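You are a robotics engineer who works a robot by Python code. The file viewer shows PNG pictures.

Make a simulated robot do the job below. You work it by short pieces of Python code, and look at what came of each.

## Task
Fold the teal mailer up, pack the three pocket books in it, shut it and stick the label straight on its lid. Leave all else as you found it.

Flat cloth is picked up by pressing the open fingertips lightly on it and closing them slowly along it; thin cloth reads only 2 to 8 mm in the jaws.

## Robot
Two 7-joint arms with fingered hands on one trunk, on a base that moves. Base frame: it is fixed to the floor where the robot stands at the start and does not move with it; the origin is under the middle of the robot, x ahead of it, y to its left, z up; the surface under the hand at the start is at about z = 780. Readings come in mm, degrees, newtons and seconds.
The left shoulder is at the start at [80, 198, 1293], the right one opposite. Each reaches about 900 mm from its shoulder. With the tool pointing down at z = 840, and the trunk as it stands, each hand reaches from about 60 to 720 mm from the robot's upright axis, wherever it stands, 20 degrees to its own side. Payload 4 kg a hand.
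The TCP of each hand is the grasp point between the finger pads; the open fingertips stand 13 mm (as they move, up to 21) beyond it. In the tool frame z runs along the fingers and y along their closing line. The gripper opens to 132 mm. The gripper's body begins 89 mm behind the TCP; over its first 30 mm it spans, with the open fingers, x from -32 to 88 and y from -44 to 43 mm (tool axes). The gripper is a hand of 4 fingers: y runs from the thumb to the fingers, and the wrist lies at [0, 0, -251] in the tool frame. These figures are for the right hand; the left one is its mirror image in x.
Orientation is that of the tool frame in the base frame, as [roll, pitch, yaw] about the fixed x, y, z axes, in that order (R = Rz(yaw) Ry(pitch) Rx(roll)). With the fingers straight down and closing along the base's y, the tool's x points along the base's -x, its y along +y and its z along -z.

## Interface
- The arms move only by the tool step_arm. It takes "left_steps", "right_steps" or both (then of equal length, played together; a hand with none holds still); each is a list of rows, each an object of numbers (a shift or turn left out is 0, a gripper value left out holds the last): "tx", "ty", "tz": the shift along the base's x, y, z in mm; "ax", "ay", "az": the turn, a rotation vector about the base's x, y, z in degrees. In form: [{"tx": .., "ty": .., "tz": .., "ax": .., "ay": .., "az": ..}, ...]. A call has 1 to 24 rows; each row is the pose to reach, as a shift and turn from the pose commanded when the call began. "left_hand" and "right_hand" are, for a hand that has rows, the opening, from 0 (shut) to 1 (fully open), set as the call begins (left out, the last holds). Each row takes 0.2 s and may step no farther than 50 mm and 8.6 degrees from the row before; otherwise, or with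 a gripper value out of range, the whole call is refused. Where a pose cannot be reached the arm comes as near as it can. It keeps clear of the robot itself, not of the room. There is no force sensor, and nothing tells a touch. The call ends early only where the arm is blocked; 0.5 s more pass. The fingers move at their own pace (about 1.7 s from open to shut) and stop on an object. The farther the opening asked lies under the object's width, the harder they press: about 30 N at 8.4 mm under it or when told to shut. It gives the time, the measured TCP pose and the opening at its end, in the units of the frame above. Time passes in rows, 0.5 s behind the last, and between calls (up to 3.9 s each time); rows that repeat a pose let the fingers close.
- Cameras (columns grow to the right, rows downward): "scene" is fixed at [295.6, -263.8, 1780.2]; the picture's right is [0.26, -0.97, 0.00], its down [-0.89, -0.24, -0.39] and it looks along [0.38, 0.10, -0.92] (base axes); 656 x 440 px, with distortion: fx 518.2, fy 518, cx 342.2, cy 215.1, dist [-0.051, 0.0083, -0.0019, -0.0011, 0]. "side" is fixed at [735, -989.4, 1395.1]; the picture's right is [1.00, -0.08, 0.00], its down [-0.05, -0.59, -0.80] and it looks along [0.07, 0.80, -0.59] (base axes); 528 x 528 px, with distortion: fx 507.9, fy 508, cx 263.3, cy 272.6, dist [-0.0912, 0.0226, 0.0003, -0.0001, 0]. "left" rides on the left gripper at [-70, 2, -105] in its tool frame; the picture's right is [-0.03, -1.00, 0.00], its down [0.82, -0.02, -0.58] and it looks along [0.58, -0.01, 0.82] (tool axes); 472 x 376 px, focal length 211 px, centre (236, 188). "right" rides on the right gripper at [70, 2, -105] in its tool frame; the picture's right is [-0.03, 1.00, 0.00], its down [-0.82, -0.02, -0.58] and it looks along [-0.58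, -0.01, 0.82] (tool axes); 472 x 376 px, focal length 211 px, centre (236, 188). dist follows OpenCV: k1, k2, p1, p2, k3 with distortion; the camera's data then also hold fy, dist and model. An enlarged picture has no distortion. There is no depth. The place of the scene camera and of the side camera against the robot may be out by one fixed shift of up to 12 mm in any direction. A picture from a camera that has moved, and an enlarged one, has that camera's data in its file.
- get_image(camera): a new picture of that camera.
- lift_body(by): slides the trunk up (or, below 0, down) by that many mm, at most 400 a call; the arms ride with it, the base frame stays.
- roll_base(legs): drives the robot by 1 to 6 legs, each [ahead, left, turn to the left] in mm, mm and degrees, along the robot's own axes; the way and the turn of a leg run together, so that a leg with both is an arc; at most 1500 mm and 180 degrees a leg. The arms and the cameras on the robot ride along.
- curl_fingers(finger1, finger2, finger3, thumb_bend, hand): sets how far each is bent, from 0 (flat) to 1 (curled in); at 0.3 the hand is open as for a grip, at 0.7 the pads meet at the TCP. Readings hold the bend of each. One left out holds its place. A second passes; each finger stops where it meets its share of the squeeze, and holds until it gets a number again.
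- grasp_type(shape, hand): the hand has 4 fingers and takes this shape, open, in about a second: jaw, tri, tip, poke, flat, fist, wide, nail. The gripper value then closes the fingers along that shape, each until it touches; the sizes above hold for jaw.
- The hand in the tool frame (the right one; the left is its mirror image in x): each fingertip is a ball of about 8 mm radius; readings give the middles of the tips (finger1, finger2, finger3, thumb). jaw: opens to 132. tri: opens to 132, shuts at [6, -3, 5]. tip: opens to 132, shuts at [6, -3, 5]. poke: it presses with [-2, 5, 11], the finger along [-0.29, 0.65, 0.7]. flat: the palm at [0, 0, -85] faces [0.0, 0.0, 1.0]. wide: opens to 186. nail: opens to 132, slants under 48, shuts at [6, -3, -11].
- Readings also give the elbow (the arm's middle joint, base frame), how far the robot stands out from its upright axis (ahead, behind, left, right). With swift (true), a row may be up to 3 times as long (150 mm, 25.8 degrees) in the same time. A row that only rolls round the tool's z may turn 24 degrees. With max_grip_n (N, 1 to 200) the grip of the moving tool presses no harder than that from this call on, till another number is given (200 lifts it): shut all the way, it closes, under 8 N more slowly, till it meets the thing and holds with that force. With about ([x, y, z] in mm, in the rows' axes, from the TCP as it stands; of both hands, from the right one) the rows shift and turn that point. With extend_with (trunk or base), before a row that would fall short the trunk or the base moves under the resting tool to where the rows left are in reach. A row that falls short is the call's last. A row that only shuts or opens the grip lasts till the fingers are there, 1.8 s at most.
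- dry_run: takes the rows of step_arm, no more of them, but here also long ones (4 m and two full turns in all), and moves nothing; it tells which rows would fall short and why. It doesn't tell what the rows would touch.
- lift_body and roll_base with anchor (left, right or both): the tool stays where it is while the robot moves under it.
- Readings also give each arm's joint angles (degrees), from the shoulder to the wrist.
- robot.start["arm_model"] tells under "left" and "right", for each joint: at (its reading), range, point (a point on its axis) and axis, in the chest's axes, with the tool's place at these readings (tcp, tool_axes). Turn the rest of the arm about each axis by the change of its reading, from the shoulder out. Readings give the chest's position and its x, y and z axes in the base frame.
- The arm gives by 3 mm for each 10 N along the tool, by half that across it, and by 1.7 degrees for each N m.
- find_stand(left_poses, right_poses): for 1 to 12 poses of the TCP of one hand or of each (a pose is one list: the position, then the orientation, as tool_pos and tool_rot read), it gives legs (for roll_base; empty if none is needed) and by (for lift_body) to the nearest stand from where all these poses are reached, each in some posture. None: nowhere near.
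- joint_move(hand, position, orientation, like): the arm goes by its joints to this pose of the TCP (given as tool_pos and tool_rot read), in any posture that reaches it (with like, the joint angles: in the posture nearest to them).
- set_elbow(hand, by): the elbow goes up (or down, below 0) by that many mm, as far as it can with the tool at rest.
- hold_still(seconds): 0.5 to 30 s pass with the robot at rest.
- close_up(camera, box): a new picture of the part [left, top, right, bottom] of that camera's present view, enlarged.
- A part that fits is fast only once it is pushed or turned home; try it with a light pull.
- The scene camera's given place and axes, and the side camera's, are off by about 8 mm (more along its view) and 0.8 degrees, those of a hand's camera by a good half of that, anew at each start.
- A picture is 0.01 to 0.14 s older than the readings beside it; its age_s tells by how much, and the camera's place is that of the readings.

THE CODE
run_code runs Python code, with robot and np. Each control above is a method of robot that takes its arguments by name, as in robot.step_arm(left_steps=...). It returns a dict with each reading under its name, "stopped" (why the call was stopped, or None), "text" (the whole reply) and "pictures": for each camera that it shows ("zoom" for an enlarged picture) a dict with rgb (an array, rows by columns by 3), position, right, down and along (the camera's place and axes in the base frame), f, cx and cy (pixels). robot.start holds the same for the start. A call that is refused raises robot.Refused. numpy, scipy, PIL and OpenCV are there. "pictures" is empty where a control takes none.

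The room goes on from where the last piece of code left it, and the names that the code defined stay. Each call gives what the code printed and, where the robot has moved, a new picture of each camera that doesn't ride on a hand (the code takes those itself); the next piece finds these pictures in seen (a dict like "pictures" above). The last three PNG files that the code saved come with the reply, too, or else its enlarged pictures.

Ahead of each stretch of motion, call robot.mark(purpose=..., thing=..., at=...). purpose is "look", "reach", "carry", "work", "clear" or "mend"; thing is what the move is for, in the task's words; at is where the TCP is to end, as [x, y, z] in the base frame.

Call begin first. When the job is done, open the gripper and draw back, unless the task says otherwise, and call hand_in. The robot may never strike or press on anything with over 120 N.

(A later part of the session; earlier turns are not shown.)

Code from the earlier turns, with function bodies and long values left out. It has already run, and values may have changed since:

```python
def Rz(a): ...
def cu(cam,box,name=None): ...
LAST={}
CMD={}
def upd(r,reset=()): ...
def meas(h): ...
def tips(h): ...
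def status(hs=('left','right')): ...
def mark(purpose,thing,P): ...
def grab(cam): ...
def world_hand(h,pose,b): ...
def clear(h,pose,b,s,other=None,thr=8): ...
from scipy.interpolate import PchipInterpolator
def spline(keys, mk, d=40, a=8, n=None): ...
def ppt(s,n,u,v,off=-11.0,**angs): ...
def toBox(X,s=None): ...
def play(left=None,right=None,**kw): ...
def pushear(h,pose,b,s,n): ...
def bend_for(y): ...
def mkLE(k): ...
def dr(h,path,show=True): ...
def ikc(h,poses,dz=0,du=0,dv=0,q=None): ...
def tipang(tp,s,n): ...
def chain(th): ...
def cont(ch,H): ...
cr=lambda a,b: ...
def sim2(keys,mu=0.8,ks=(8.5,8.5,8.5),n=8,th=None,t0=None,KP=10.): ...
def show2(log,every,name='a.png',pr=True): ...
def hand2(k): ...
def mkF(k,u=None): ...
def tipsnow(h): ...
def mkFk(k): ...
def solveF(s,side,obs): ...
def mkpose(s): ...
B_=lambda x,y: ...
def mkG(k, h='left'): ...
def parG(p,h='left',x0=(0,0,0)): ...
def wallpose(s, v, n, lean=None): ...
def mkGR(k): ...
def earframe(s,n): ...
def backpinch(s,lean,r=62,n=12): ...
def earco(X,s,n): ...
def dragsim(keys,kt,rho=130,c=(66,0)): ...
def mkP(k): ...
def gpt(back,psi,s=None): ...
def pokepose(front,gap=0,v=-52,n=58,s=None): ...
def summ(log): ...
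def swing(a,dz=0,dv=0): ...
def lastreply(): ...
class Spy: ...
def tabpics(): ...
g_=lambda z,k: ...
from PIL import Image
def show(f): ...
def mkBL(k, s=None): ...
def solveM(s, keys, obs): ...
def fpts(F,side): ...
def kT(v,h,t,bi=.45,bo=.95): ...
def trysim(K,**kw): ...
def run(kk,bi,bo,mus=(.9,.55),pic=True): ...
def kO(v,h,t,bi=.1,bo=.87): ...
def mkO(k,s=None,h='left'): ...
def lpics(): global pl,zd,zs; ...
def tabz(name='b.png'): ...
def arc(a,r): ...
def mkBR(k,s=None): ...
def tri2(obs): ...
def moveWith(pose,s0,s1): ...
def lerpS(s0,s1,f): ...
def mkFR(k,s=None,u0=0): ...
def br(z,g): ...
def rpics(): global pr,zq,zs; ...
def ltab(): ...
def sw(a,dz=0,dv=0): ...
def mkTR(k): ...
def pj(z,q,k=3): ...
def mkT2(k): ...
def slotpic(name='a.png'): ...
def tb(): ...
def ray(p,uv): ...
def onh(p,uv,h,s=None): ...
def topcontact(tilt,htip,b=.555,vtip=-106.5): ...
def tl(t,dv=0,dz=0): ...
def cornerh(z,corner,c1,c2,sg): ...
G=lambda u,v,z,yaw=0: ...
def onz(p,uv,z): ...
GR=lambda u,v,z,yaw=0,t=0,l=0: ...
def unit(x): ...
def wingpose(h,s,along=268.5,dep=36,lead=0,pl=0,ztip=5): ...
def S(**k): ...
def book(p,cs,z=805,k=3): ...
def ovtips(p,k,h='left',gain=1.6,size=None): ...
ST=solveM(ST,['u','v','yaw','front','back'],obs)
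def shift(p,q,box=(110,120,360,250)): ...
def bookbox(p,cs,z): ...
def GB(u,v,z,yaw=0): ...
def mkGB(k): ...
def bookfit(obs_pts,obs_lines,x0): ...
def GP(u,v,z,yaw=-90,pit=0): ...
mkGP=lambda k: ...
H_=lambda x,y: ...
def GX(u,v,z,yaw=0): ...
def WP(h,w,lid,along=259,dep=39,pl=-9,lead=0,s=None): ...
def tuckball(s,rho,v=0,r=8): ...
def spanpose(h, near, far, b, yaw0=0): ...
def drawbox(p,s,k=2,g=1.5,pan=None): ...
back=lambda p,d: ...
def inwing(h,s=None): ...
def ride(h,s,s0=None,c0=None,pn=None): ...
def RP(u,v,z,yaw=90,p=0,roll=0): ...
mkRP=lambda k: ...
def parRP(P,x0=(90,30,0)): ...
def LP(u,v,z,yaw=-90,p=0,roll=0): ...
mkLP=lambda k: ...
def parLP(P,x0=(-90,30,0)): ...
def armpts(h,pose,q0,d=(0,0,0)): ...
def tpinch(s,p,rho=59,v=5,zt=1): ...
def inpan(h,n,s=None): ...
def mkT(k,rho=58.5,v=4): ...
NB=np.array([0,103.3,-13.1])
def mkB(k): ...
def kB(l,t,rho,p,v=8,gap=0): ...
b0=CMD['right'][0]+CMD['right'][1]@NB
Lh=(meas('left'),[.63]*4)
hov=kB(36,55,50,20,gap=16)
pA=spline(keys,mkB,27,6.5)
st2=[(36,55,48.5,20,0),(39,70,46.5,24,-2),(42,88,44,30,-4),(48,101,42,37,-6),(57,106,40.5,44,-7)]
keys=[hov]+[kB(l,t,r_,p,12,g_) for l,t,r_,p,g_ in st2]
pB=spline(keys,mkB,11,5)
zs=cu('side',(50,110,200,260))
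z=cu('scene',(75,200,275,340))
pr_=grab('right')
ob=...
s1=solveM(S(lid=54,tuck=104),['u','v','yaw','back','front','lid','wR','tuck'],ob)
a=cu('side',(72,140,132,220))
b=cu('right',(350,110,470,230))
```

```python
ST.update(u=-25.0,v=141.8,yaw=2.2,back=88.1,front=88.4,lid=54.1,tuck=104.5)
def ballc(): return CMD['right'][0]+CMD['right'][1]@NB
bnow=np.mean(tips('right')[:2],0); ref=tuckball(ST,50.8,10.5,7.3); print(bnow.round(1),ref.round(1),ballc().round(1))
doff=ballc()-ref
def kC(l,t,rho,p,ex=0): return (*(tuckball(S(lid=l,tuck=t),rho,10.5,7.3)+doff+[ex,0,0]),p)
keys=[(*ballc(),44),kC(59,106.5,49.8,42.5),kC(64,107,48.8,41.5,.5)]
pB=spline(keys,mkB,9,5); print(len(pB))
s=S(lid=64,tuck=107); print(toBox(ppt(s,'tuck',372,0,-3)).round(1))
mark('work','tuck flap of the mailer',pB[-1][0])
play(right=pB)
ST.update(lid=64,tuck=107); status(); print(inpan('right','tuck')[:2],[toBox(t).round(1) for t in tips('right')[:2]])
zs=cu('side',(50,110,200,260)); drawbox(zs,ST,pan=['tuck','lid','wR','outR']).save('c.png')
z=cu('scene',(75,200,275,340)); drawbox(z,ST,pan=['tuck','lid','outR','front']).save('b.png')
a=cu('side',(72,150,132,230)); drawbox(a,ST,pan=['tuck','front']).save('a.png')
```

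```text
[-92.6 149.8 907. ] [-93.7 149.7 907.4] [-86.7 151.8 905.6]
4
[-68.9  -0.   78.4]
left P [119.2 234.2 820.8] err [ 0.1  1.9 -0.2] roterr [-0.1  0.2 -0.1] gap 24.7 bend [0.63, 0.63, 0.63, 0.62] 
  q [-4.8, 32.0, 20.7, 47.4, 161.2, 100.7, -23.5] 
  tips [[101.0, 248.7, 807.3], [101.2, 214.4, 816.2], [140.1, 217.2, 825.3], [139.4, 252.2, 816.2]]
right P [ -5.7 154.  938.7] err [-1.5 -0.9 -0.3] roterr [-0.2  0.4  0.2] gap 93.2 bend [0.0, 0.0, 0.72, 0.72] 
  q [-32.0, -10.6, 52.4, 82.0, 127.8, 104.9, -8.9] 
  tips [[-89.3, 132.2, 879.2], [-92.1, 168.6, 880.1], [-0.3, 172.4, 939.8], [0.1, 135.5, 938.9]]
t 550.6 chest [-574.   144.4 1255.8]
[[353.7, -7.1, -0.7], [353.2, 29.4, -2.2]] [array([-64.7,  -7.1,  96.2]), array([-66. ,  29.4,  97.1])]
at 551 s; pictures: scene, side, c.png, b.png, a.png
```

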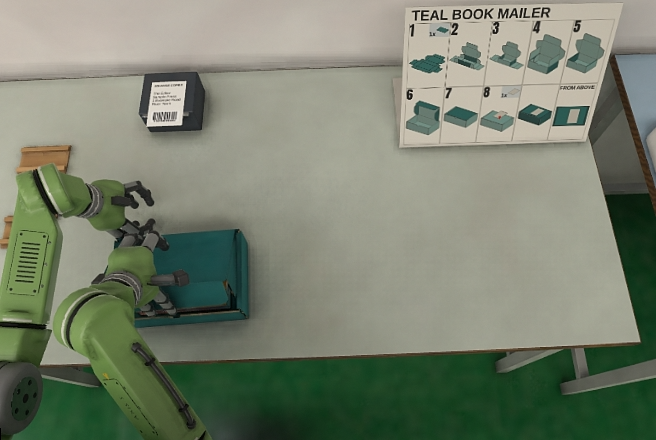

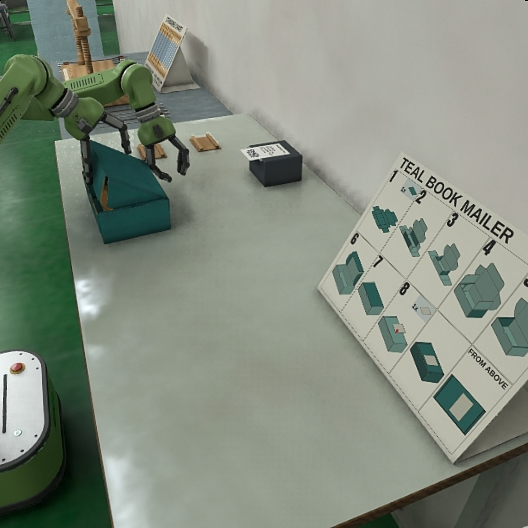

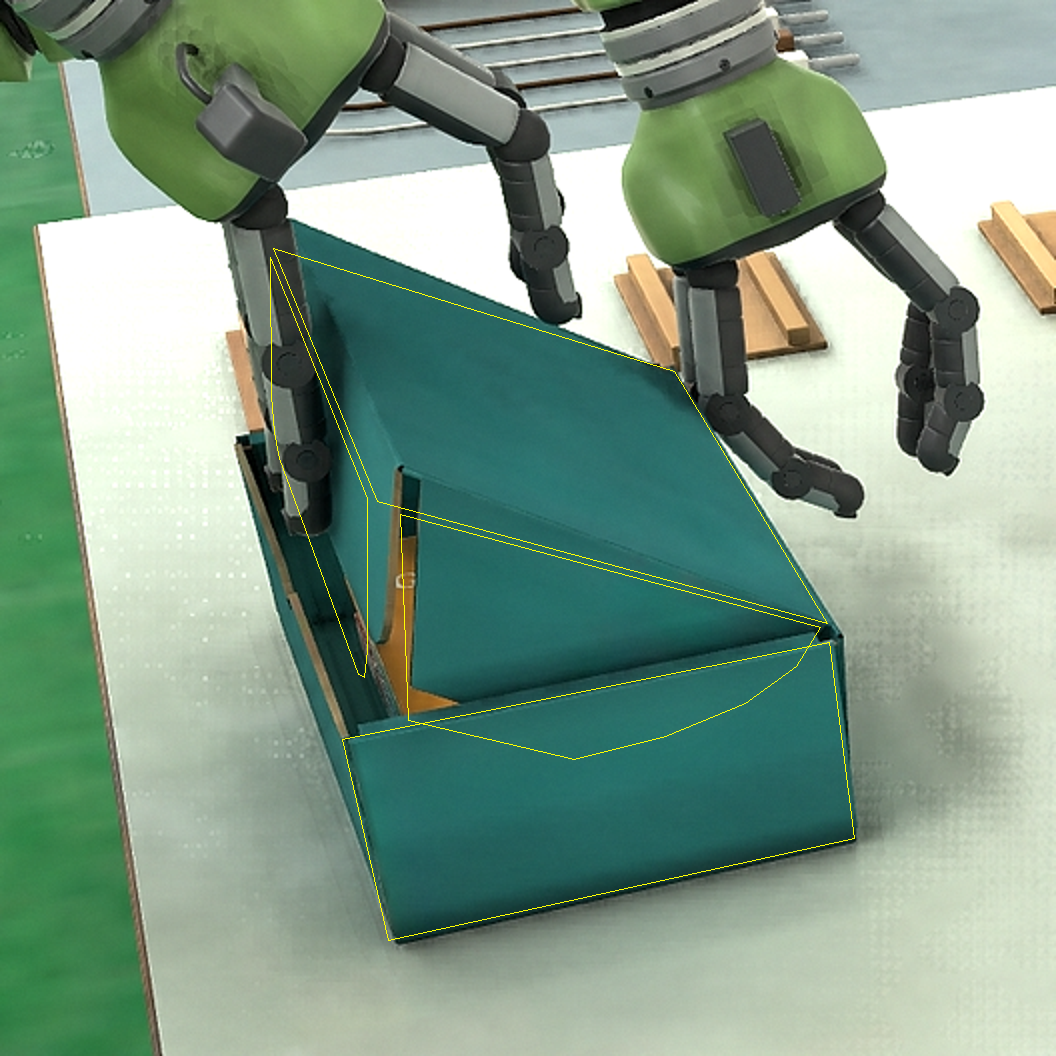

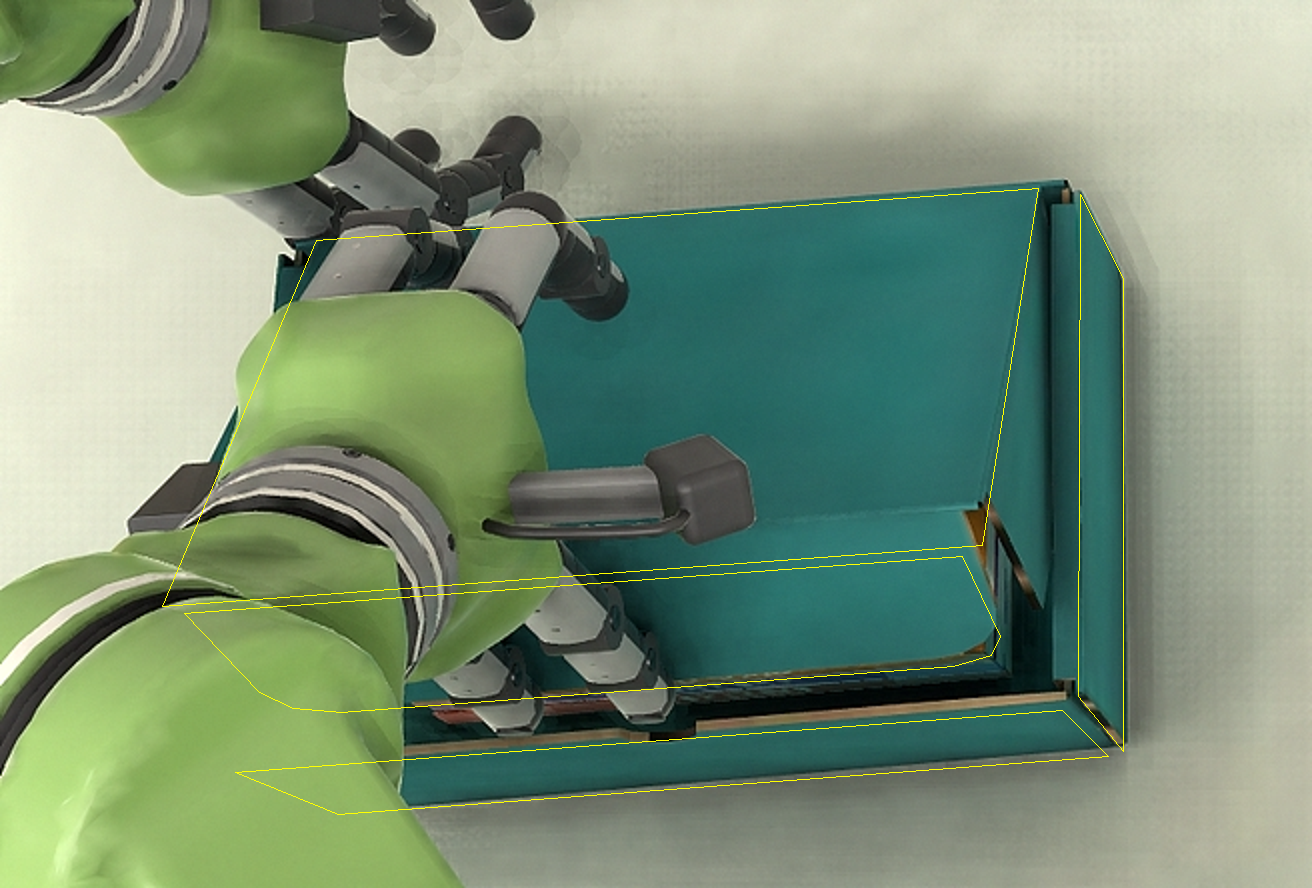

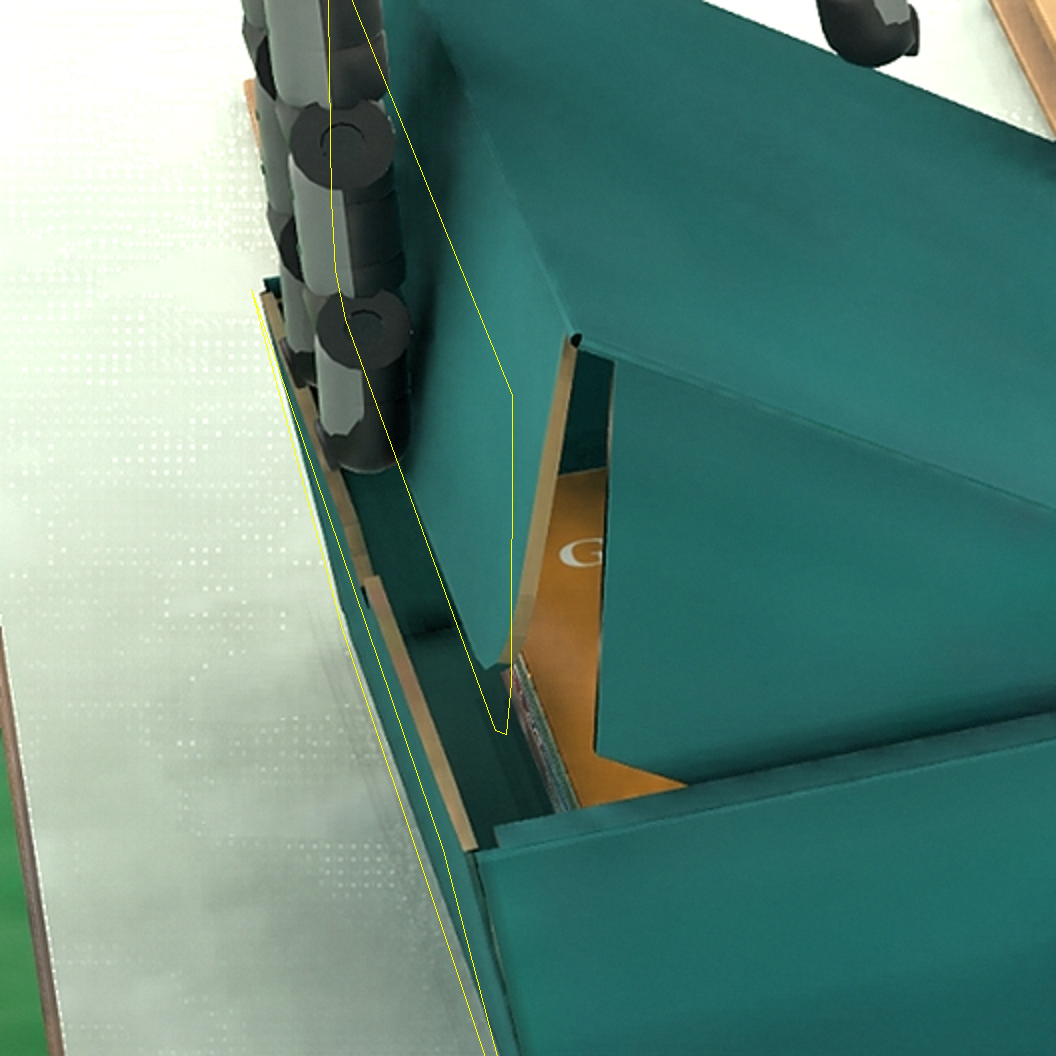

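```python
ob=[(zs,B_(397,943),'base',-78,-123.5,-1.5),(zs,B_(855,841),'base',78,-123.5,-1.5),(zs,B_(420,479),'wR',296,-110.7,-1.5),(zs,B_(412,686),'wR',273.6,-176.2,-1.5),(zs,B_(397,466),'tuck',303.5,-105,-1.5),(zs,B_(371,644),'tuck',372,-88,-1.5),(zs,B_(239,444),'front',-152,118.6,0),(zs,B_(351,737),'front',-152,-118.6,0),
(z,B_(983,503),'lid',303.5,-110.7,-1.5),(z,B_(1122,277),'base',78,-123.5,-1.5),(z,B_(1122,746),'base',-78,-123.5,-1.5),(z,B_(1068,181),'back',152.5,-119,-1.5),(z,B_(1041,607),'wR',273.6,-176.2,0),(z,B_(948,655),'tuck',372,-88,1.5),(z,B_(1066,695),'front',-152,-118.6,0)]
s1=solveM(S(lid=59,tuck=107),['u','v','yaw','back','front','lid','wR','tuck'],ob)
print(inpan('right','tuck',s1)[:2], toBox(ppt(s1,'tuck',372,0,-3)).round(1))
drawbox(z,s1,pan=['lid','tuck','wR','strL','strR','front','outR']).save('a.png'); drawbox(zs,s1,pan=['lid','tuck','wR','strR','front','outR']).save('b.png')
print(LAST['left_fingertips'])
```

```text
{'u': -24.2, 'v': 141.8, 'yaw': 2.6, 'back': 87.1, 'front': 89.9, 'lid': 60.4, 'wR': 87.7, 'tuck': 105.5} res [-0.2  2.1  1.8  1.7  2.2  2.3  0.3  2.2 -2.6 -0.2 -6.7 -0.2  0.5  0.4 -1.3  1.3 -3.2  0.1  0.3  0.4  2.5  0.3 -1.5 -1.3 -0.7  1.1 -0.2 -7.  -0.6 -1.1]
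[[366.0, -6.6, -0.2], [365.6, 29.9, -1.5]] [-67.7  -0.5  90.9]
[[-17.4, 19.9, 4.6], [18.0, 19.8, 4.4], [17.7, -20.2, 5.1], [-18.5, -19.6, 5.2]]
at 551 s; pictures: a.png, b.png
```

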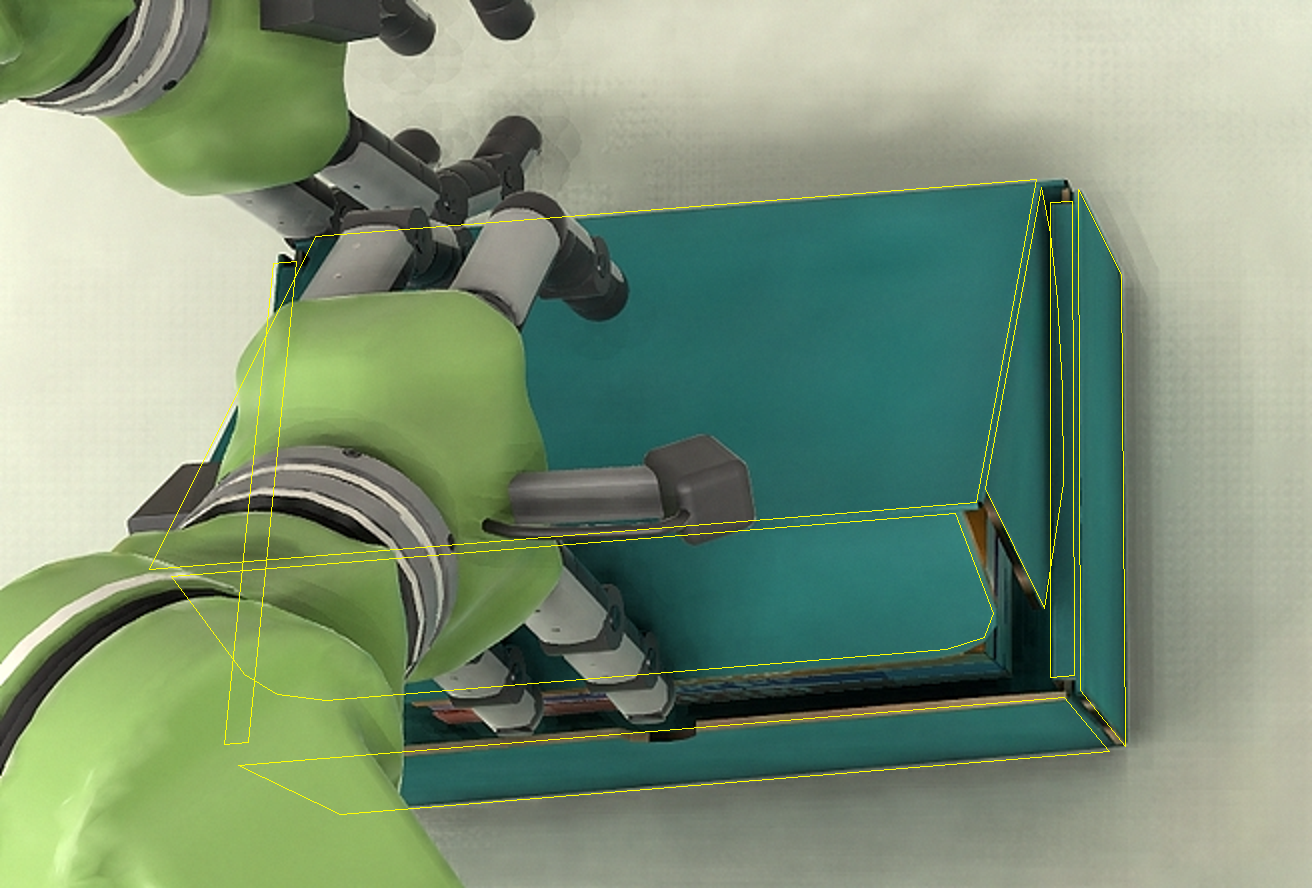

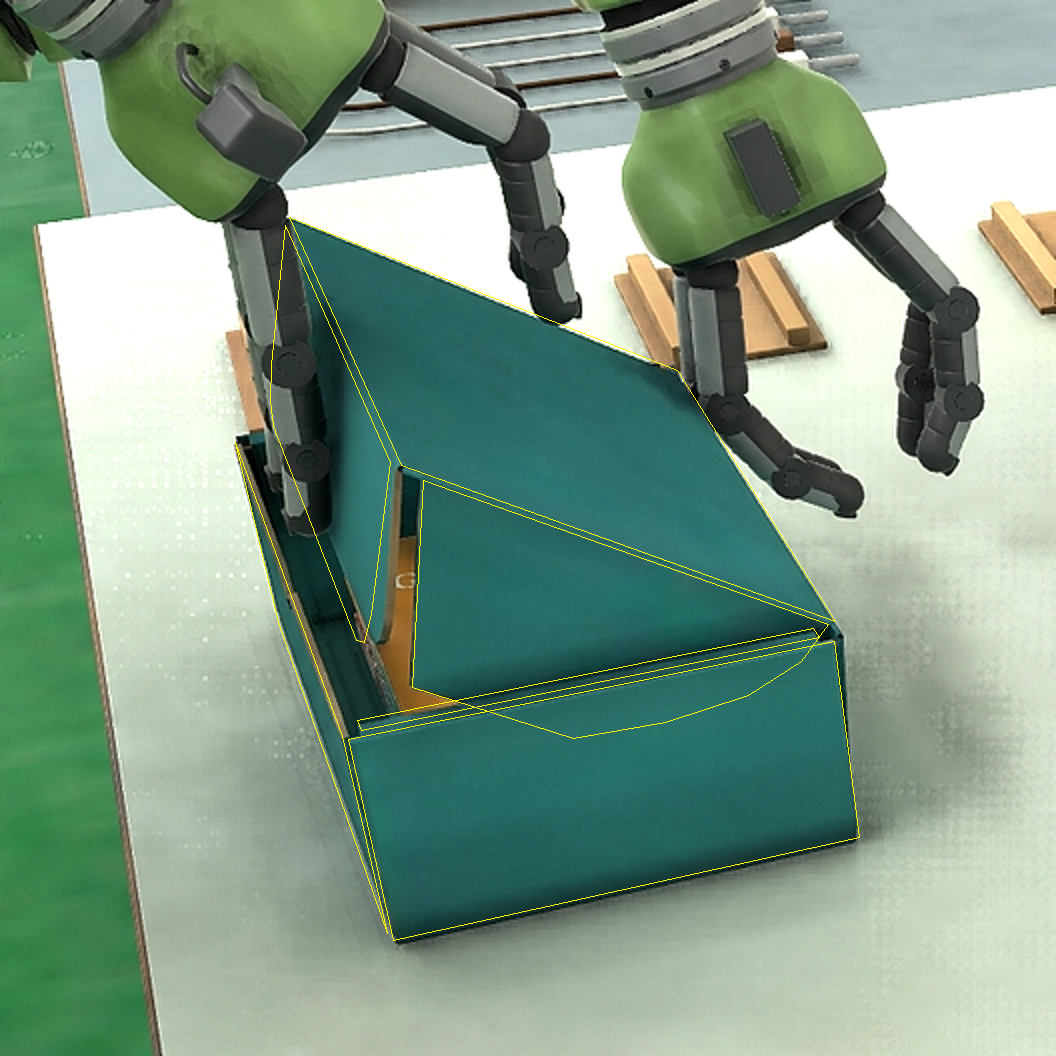

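```python
ST.update(u=-24.2,v=141.8,yaw=2.6,back=87.1,front=89.7,lid=60.4,tuck=107.5)
bl=[.63]*4; br_=[0,0,.72,.72]
def Lpress(l,r,v,p,roll,gap=0):
    s=S(lid=l); R=LP(0,0,0,-90+ST['yaw'],p,roll)[1]; T=np.array([[-18,20,5],[18,20,5],[18,-20,5],[-18,-20,5.]])@R.T
    c=ppt(s,'lid',152.5+r,v,-3); n=unit(ppt(s,'lid',152.5+r,v,-4)-c); i=np.argmin(T@n); o=T[i]-T.mean(0)
    w=Rz(ST['yaw'])@[0,1,0]
    return (c+n*(10+gap)-T[i]+w*(o@w),R)
hovL=Lpress(60.4,72,78,0,10,gap=8); print(hovL[0])
k0=parLP(CMD['left'],(-90,15,14)); k1=parLP(hovL,(-90,0,10))
kL=[k0,(121,232,858,-89.5,13,14),(92,230,905,-89,8,13),(48,226,925,-88,3,11),k1]
pL=spline(kL,mkLP,30,7); qL=LAST['left_joint angles']; Rh=(meas('right'),br_)
for P in pL:
    qL,e,A=armpts('left',P,qL); X,r,lb=world_hand('right',*Rh)
    print(P[0].round(0),qL.round(0),round(e),round((np.linalg.norm(X[:,None]-A[None],axis=2)-r[:,None]).min()),clear('left',P,bl,ST,other=Rh,thr=12))
for l,r in((60.4,72),(68,72),(76,75),(85,85),(93,100)):
    P=Lpress(l,r,78,0,10); qL,e,A=armpts('left',P,qL); print(l,P[0].round(0),qL.round(0),round(e),clear('left',P,bl,S(lid=l),other=Rh,thr=12))
dr('left',pL+[Lpress(l,72,78,0,10) for l in (60,68,76)])
```

```text
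[ 24.55 222.96 921.69]
[121. 232. 849.] [ -5.  44.  -2.  64. 156. 111. -27.] 0 99 [('back', 'f0_1', 5.6), ('lid', 'f0_1', 5.6), ('beL', 'f0_1', 11.4), ('strL', 'f0_0', 11.9), ('wL', 'f0_0', 7.8)]
[116. 232. 876.] [ -5.  46.  -1.  66. 152. 120. -31.] 0 99 []
[100. 231. 898.] [ -5.  45.   2.  68. 145. 130. -36.] 0 99 []
[ 78. 229. 915.] [ -6.  32.  29.  53. 142. 135. -38.] 0 102 [('other:f2_1', 'f1_0', 4.2)]
[ 52. 226. 925.] [ -7.  23.  51.  37. 141. 135. -38.] 0 101 [('other:f2_2', 'f1_1', -4.2)]
[ 25. 223. 922.] [ -8.  18.  62.  29. 138. 137. -38.] 0 92 [('lid', 'tip0', 10.2), ('other:tip2', 'f1_2', -7.6)]
60.4 [ 20. 223. 915.] [ -8.  17.  62.  30. 139. 137. -38.] 0 [('lid', 'tip0', 2.2), ('wL', 'f0_1', 10.3), ('other:tip2', 'f1_1', -4.5)]
68 [ 14. 222. 907.] [ -8.  14.  63.  31. 139. 136. -37.] 0 [('lid', 'tip0', 2.2), ('wL', 'tip0', 11.5), ('other:f2_0', 'palm', -0.6)]
76 [  6. 222. 900.] [ -8.  12.  64.  33. 139. 136. -37.] 0 [('lid', 'tip0', 2.1), ('wL', 'tip0', 11.5), ('other:f2_0', 'palm', -0.9)]
85 [ -8. 221. 890.] [ -9.   7.  66.  35. 139. 136. -36.] 0 [('lid', 'tip0', 2.1), ('wL', 'tip0', 11.5), ('other:f2_0', 'box', -5.6)]
93 [-66. 219. 878.] [-10. -10.  75.  46. 137. 139. -37.] 0 [('lid', 'tip3', 2.0), ('tuck', 'tip0', 9.4), ('wL', 'tip3', 11.4), ('other:palm', 'box', -21.0)]
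9 every row is in reach
at 551 s; pictures: scene, side
```

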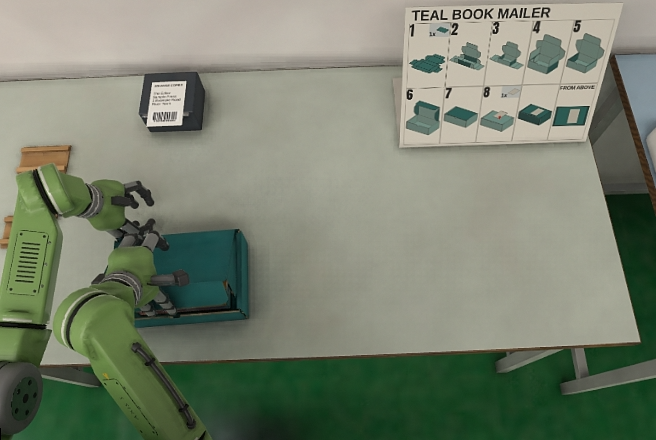

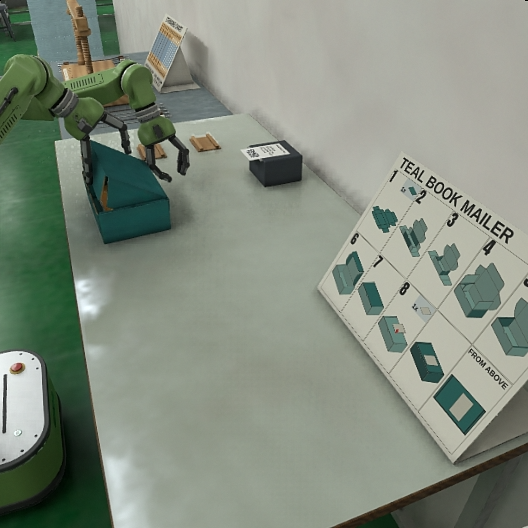

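```python
hovL=Lpress(60.4,72,80,0,10,gap=8); k1=parLP(hovL,(-90,0,10)); cL=Lpress(62,72,80,0,10)
kL=[k0,(121,233,858,-89.5,13,14),(92,232,905,-89,8,13),(48,229,925,-88,3,11),k1]
pL=spline(kL,mkLP,30,7)+[cL]
mark('reach','lid of the mailer',cL[0])
play(left=pL)
status(); print(inpan('left','lid'))
zs=cu('side',(50,110,200,260)); drawbox(zs,ST,pan=['tuck','lid','wR','outR','front']).save('c.png')
z=cu('scene',(75,200,275,340)); drawbox(z,ST,pan=['tuck','lid','outR','front']).save('b.png')
a=cu('side',(72,150,132,230)); drawbox(a,ST,pan=['tuck','front']).save('a.png')
```

```text
left P [ 17.4 227.  913.8] err [-1.4  2.2  0.4] roterr [-0.2 -0.3 -0.1] gap 24.6 bend [0.63, 0.62, 0.63, 0.62] 
  q [-7.6, 19.0, 49.2, 46.4, 130.9, 147.7, -45.4] 
  tips [[-3.2, 242.4, 906.3], [-1.9, 207.4, 911.2], [38.3, 209.5, 911.8], [36.2, 245.1, 905.3]]
right P [ -5.8 154.  938.8] err [-1.6 -0.9 -0.2] roterr [-0.1  0.3  0.1] gap 99.7 bend [0.0, 0.0, 0.72, 0.72] 
  q [-32.0, -10.6, 52.3, 82.0, 127.9, 104.7, -8.8] 
  tips [[-98.3, 132.0, 880.7], [-101.2, 168.4, 880.9], [-0.3, 172.5, 939.9], [0.0, 135.5, 939.0]]
t 552.9 chest [-575.2  145.  1256.2]
[[226.2, 99.5, -9.5], [229.1, 64.6, -13.5], [195.4, 64.8, -35.7], [192.4, 100.4, -29.9]]
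at 553 s; pictures: scene, side, c.png, b.png, a.png
```

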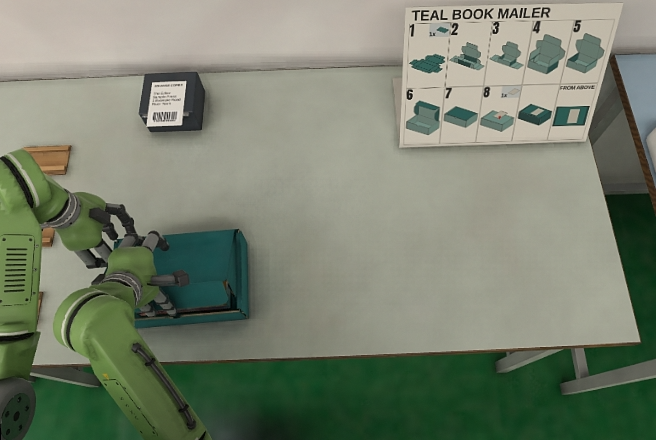

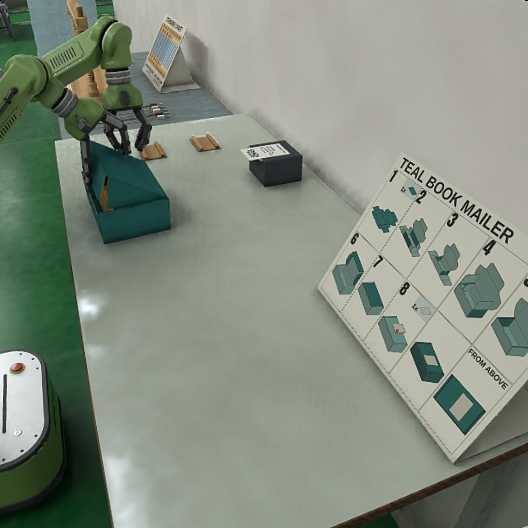

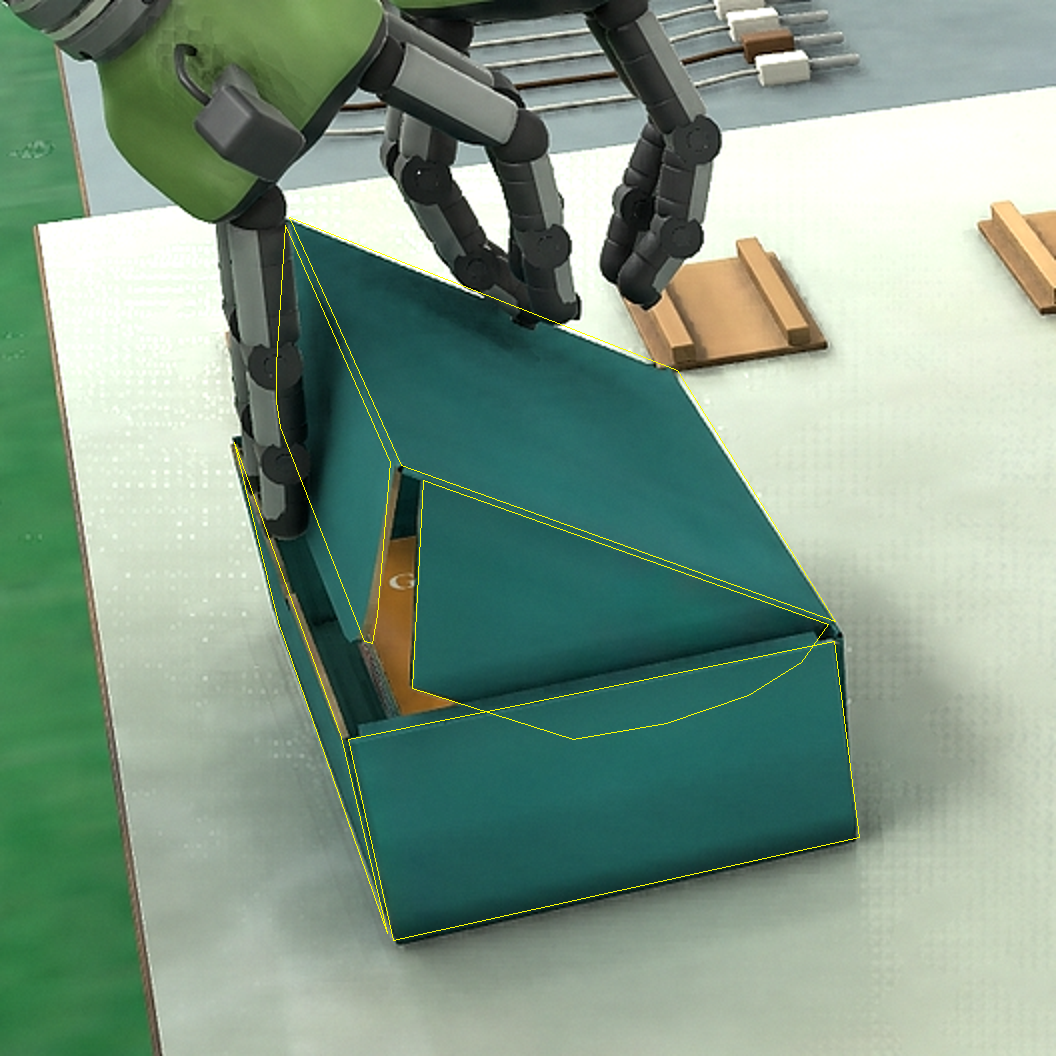

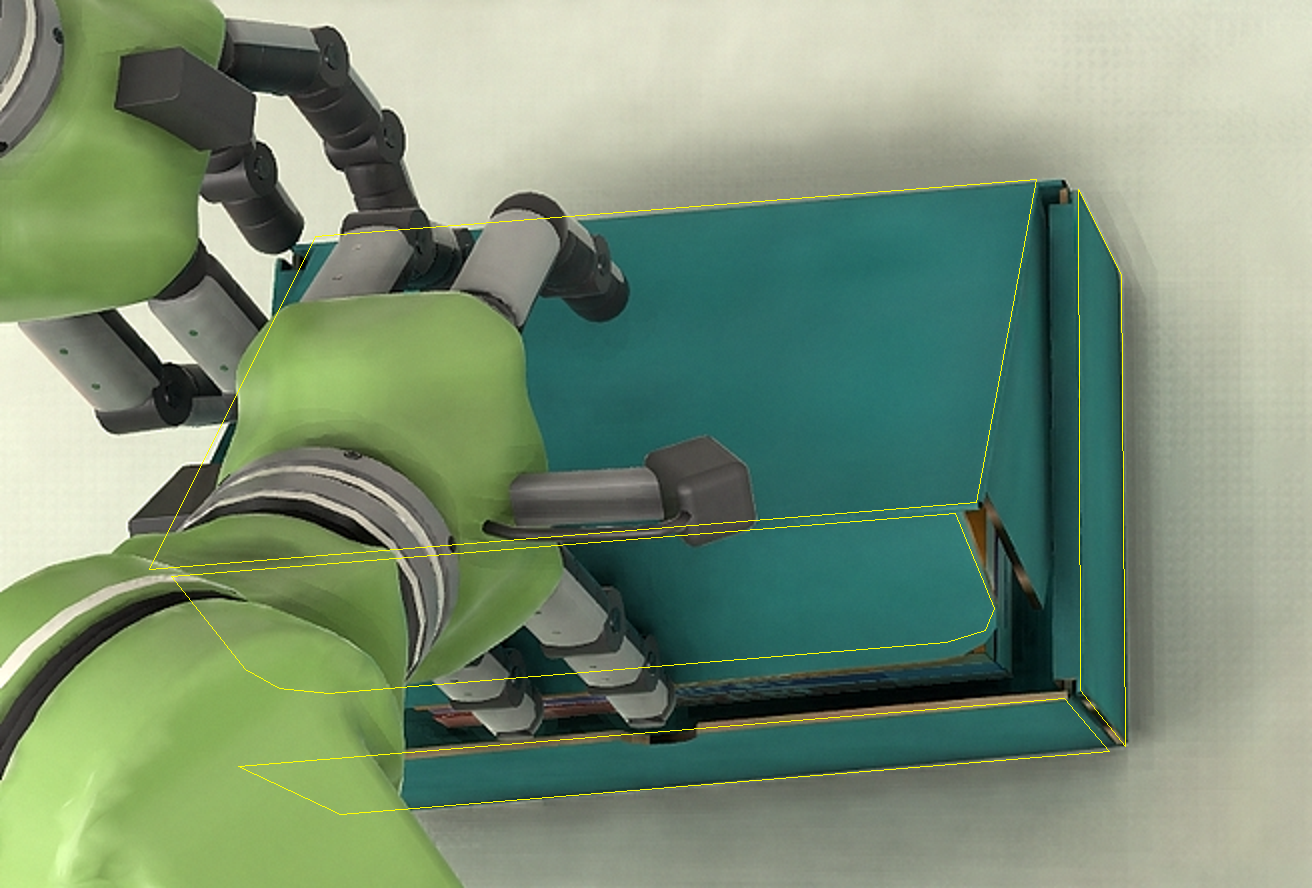

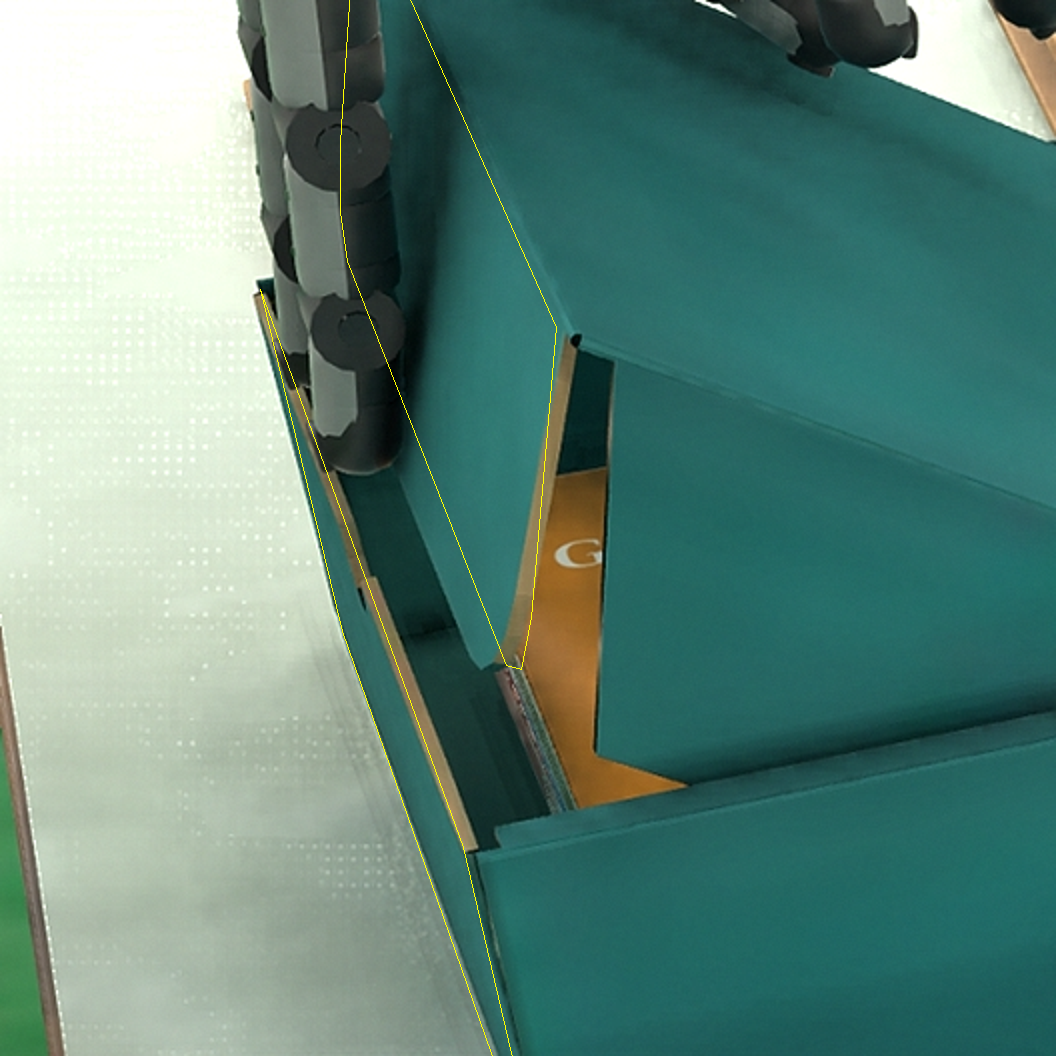

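```python
bc=ballc(); ls=(65.5,68.5,71.5,74.5,78,82); dsh=(0.5,0.5,-1,-4,-8,-14); pp=(43,45,47,48,48,48)
pL=[Lpress(l,72,79,0,10) for l in ls]; pR=[mkB((bc[0]+d,bc[1],bc[2]+0.5*i,p)) for i,(d,p) in enumerate(zip(dsh,pp))]
mark('work','lid of the mailer',pL[-1][0])
play(left=pL,right=pR)
ST.update(lid=79,tuck=97); status(); print(inpan('left','lid'))
zs=cu('side',(50,110,200,260)); drawbox(zs,ST,pan=['tuck','lid','wR','outR','front']).save('c.png')
z=cu('scene',(75,200,275,340)); br(z,1.6).resize((1312,888),Image.BICUBIC).save('b.png')
a=cu('side',(72,150,132,230)); br(a,1.8).resize((1056,1056),Image.BICUBIC).save('a.png')
```

```text
left P [  8.  224.4 895.5] err [2.3 1.3 3.8] roterr [ 0.2 -0.1 -0.3] gap 24.4 bend [0.65, 0.62, 0.63, 0.62] 
  q [-8.2, 15.9, 48.5, 49.4, 131.9, 145.9, -43.8] 
  tips [[-9.8, 241.0, 888.5], [-11.4, 205.0, 892.8], [28.9, 206.9, 893.4], [26.9, 242.5, 887.1]]
right P [-26.4 153.3 949.8] err [-1.  -1.9 -1. ] roterr [0.1 0.4 0.2] gap 95.1 bend [0.0, 0.04, 0.72, 0.72] 
  q [-35.1, -17.2, 51.3, 90.4, 126.4, 98.7, -4.0] 
  tips [[-105.9, 131.5, 882.1], [-99.4, 167.5, 883.3], [-21.3, 171.8, 951.7], [-20.5, 134.9, 950.5]]
t 554.5 chest [-575.5  144.9 1256.2]
[[221.0, 98.4, -13.6], [225.2, 62.6, -17.0], [186.2, 62.6, -27.2], [185.1, 98.3, -21.1]]
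at 554 s; pictures: scene, side, c.png, b.png, a.png
```

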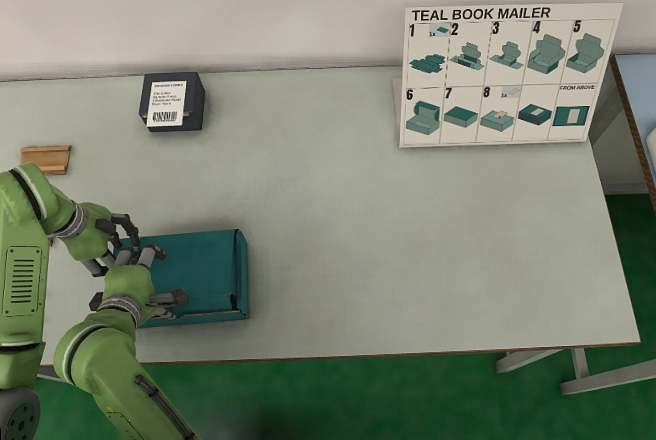

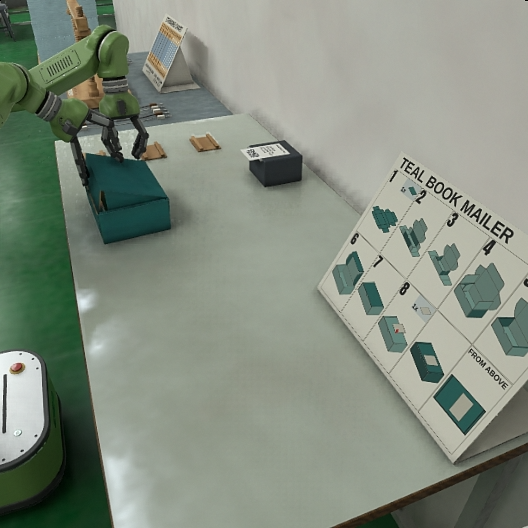

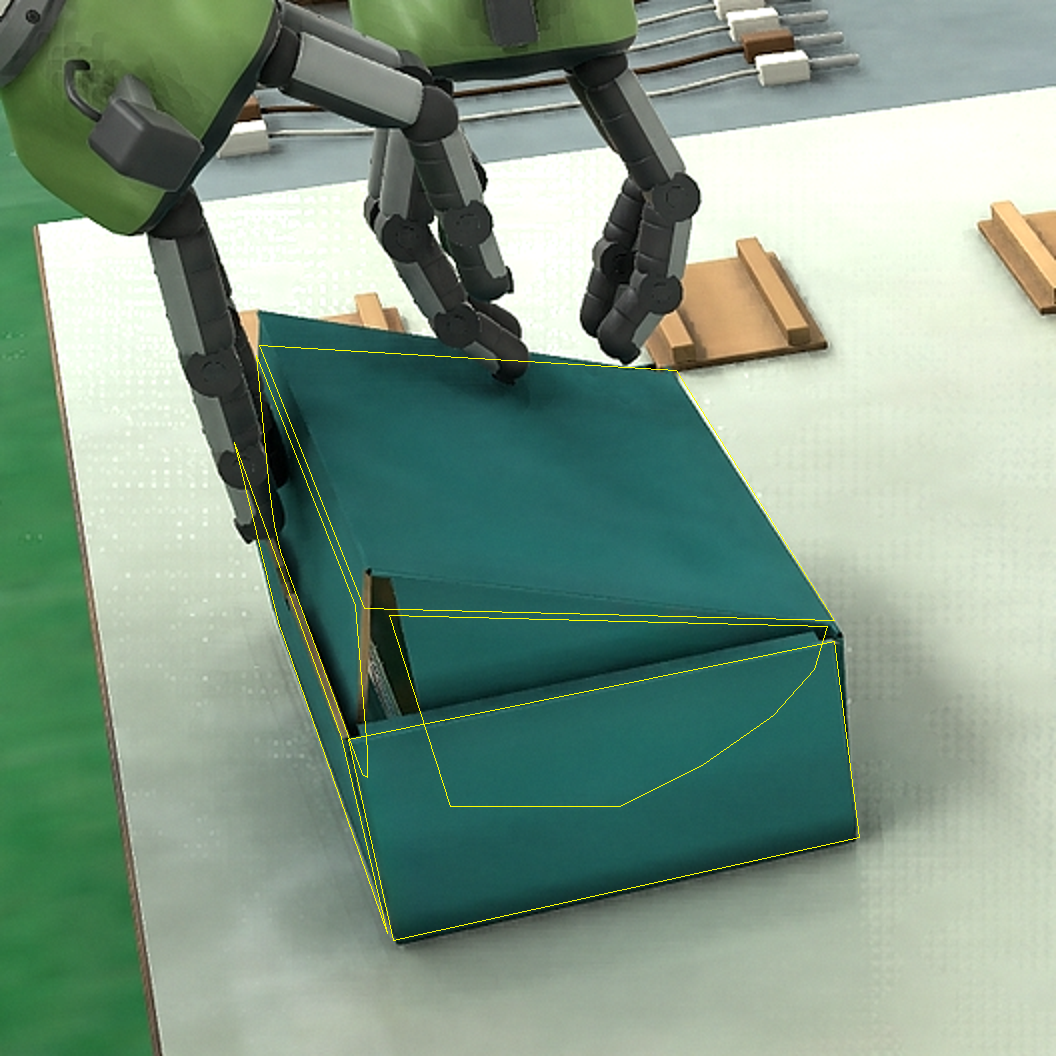

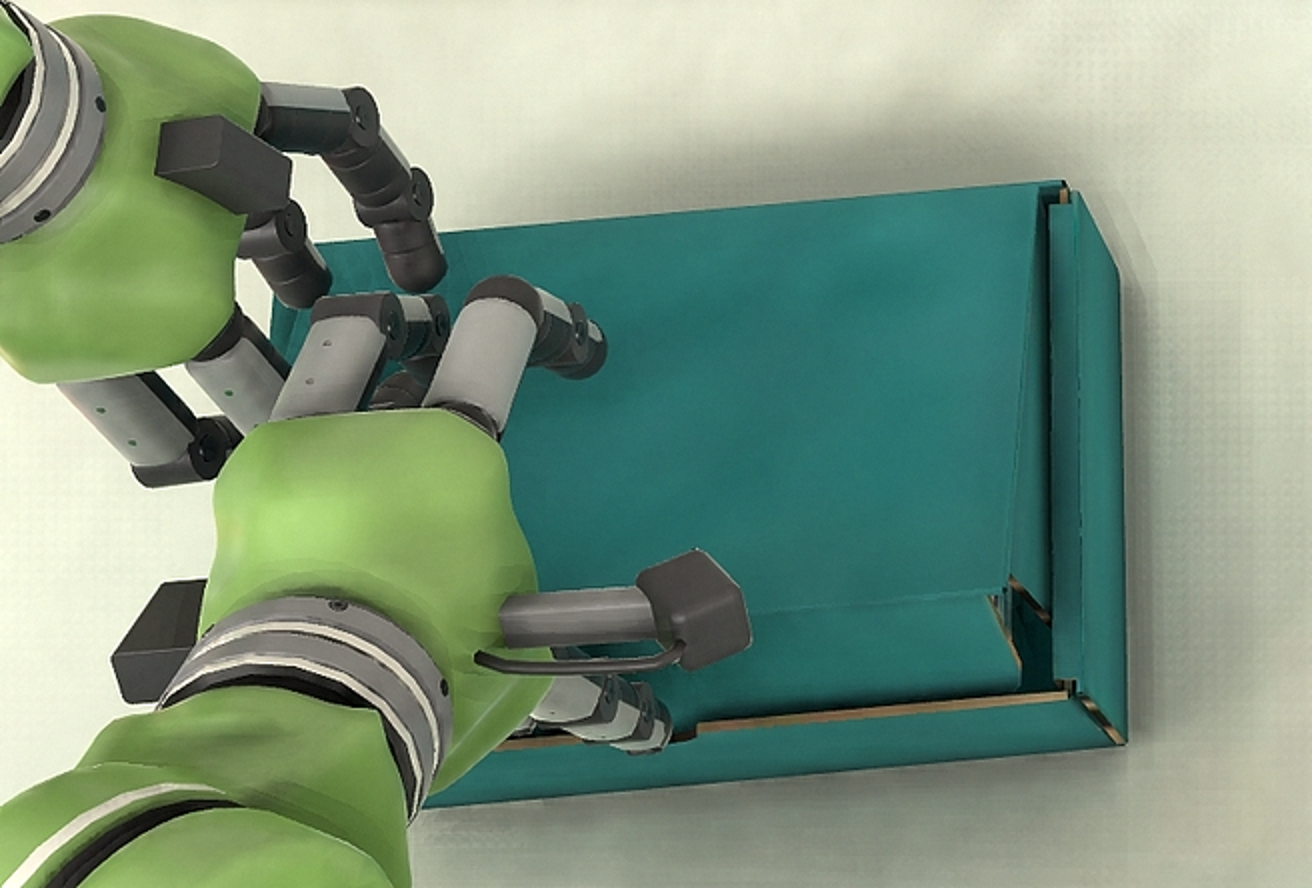

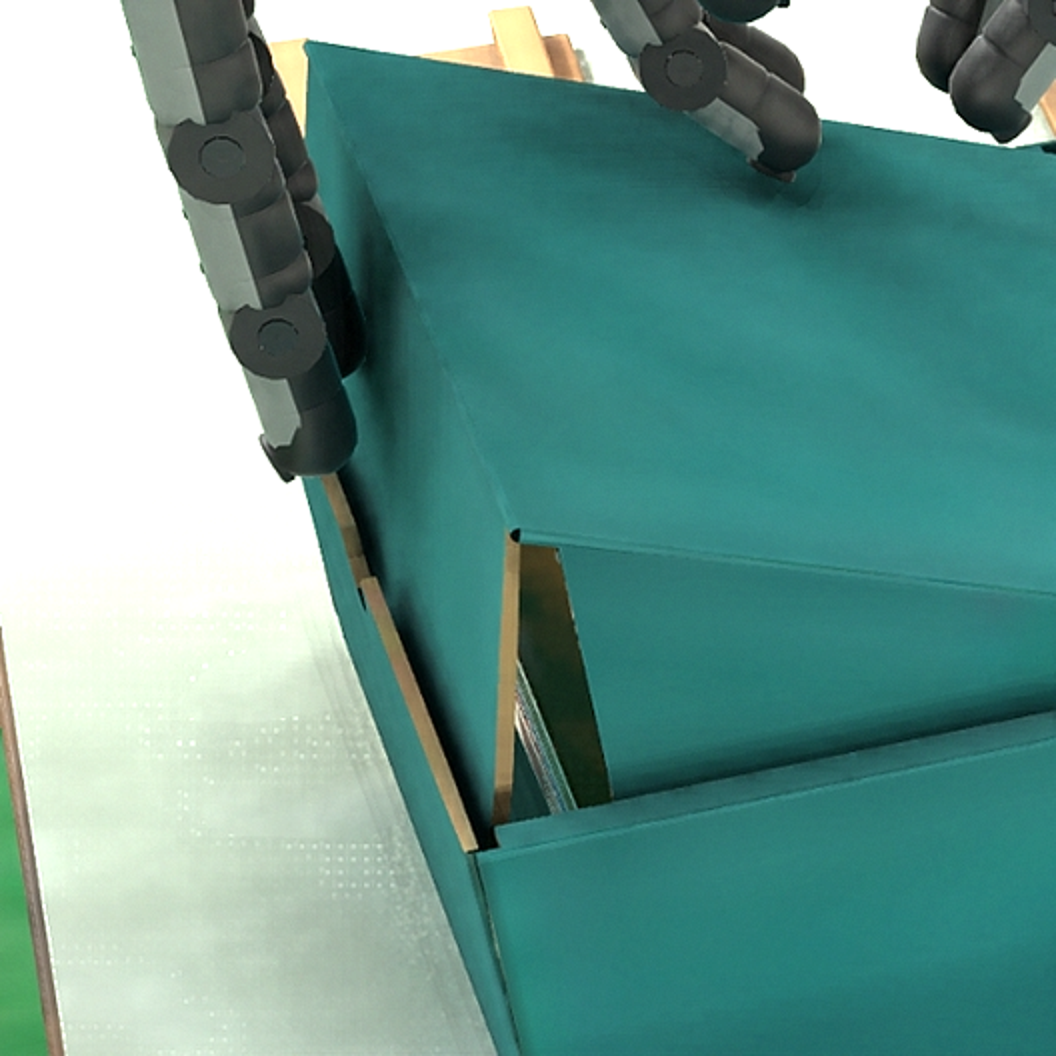

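```python
r0=parRP(CMD['right'],(90,48,0)); print(np.round(r0,1))
kR=[r0,(r0[0]-22,r0[1]-8,r0[2]+8,r0[3],48,0),(-85,85,975,92,42,0),(-120,-10,955,91,32,0),(-135,-90,925,90,25,0)]
pR=spline(kR,mkRP,36,7); print(len(pR))
kk=np.array([(82,72,79,10),(84,76,78,10),(87,88,72,8),(90.5,102,62,5),(93.5,110,55,3),(95,112,52,2)]); f=PchipInterpolator(np.linspace(0,1,6),kk)
kk=[f(x) for x in np.linspace(0,1,len(pR)+1)[1:]]; pL=[Lpress(k[0],k[1],k[2],0,k[3]) for k in kk]
for k,a,c in zip(kk,pL,pR): print(a[0].round(0),c[0].round(0),[x for x in clear('left',a,bl,None,other=(c,[.2,.2,.3,.3]),thr=10)],clear('right',c,[0,0,.4,.4],S(lid=k[0]-5,tuck=95),thr=10))
play(left=pL,right=pR,dry=True)
```

```text
[-25.4 155.2 950.8  93.9  47.9   2.9]
9
[  4. 223. 891.] [-53. 143. 961.] [('other:f2_2', 'box', -2.2)] []
[  0. 222. 890.] [-70. 117. 970.] [] []
[ -7. 218. 888.] [-84.  88. 975.] [] []
[-15. 213. 886.] [-97.  59. 973.] [] []
[-24. 206. 882.] [-108.   29.  966.] [] []
[-30. 201. 879.] [-118.   -1.  958.] [] []
[-75. 195. 876.] [-125.  -31.  949.] [] []
[-76. 193. 873.] [-131.  -61.  938.] [] []
[-77. 192. 872.] [-135.  -90.  925.] [] []
in reach
at 554 s; pictures: scene, side
```

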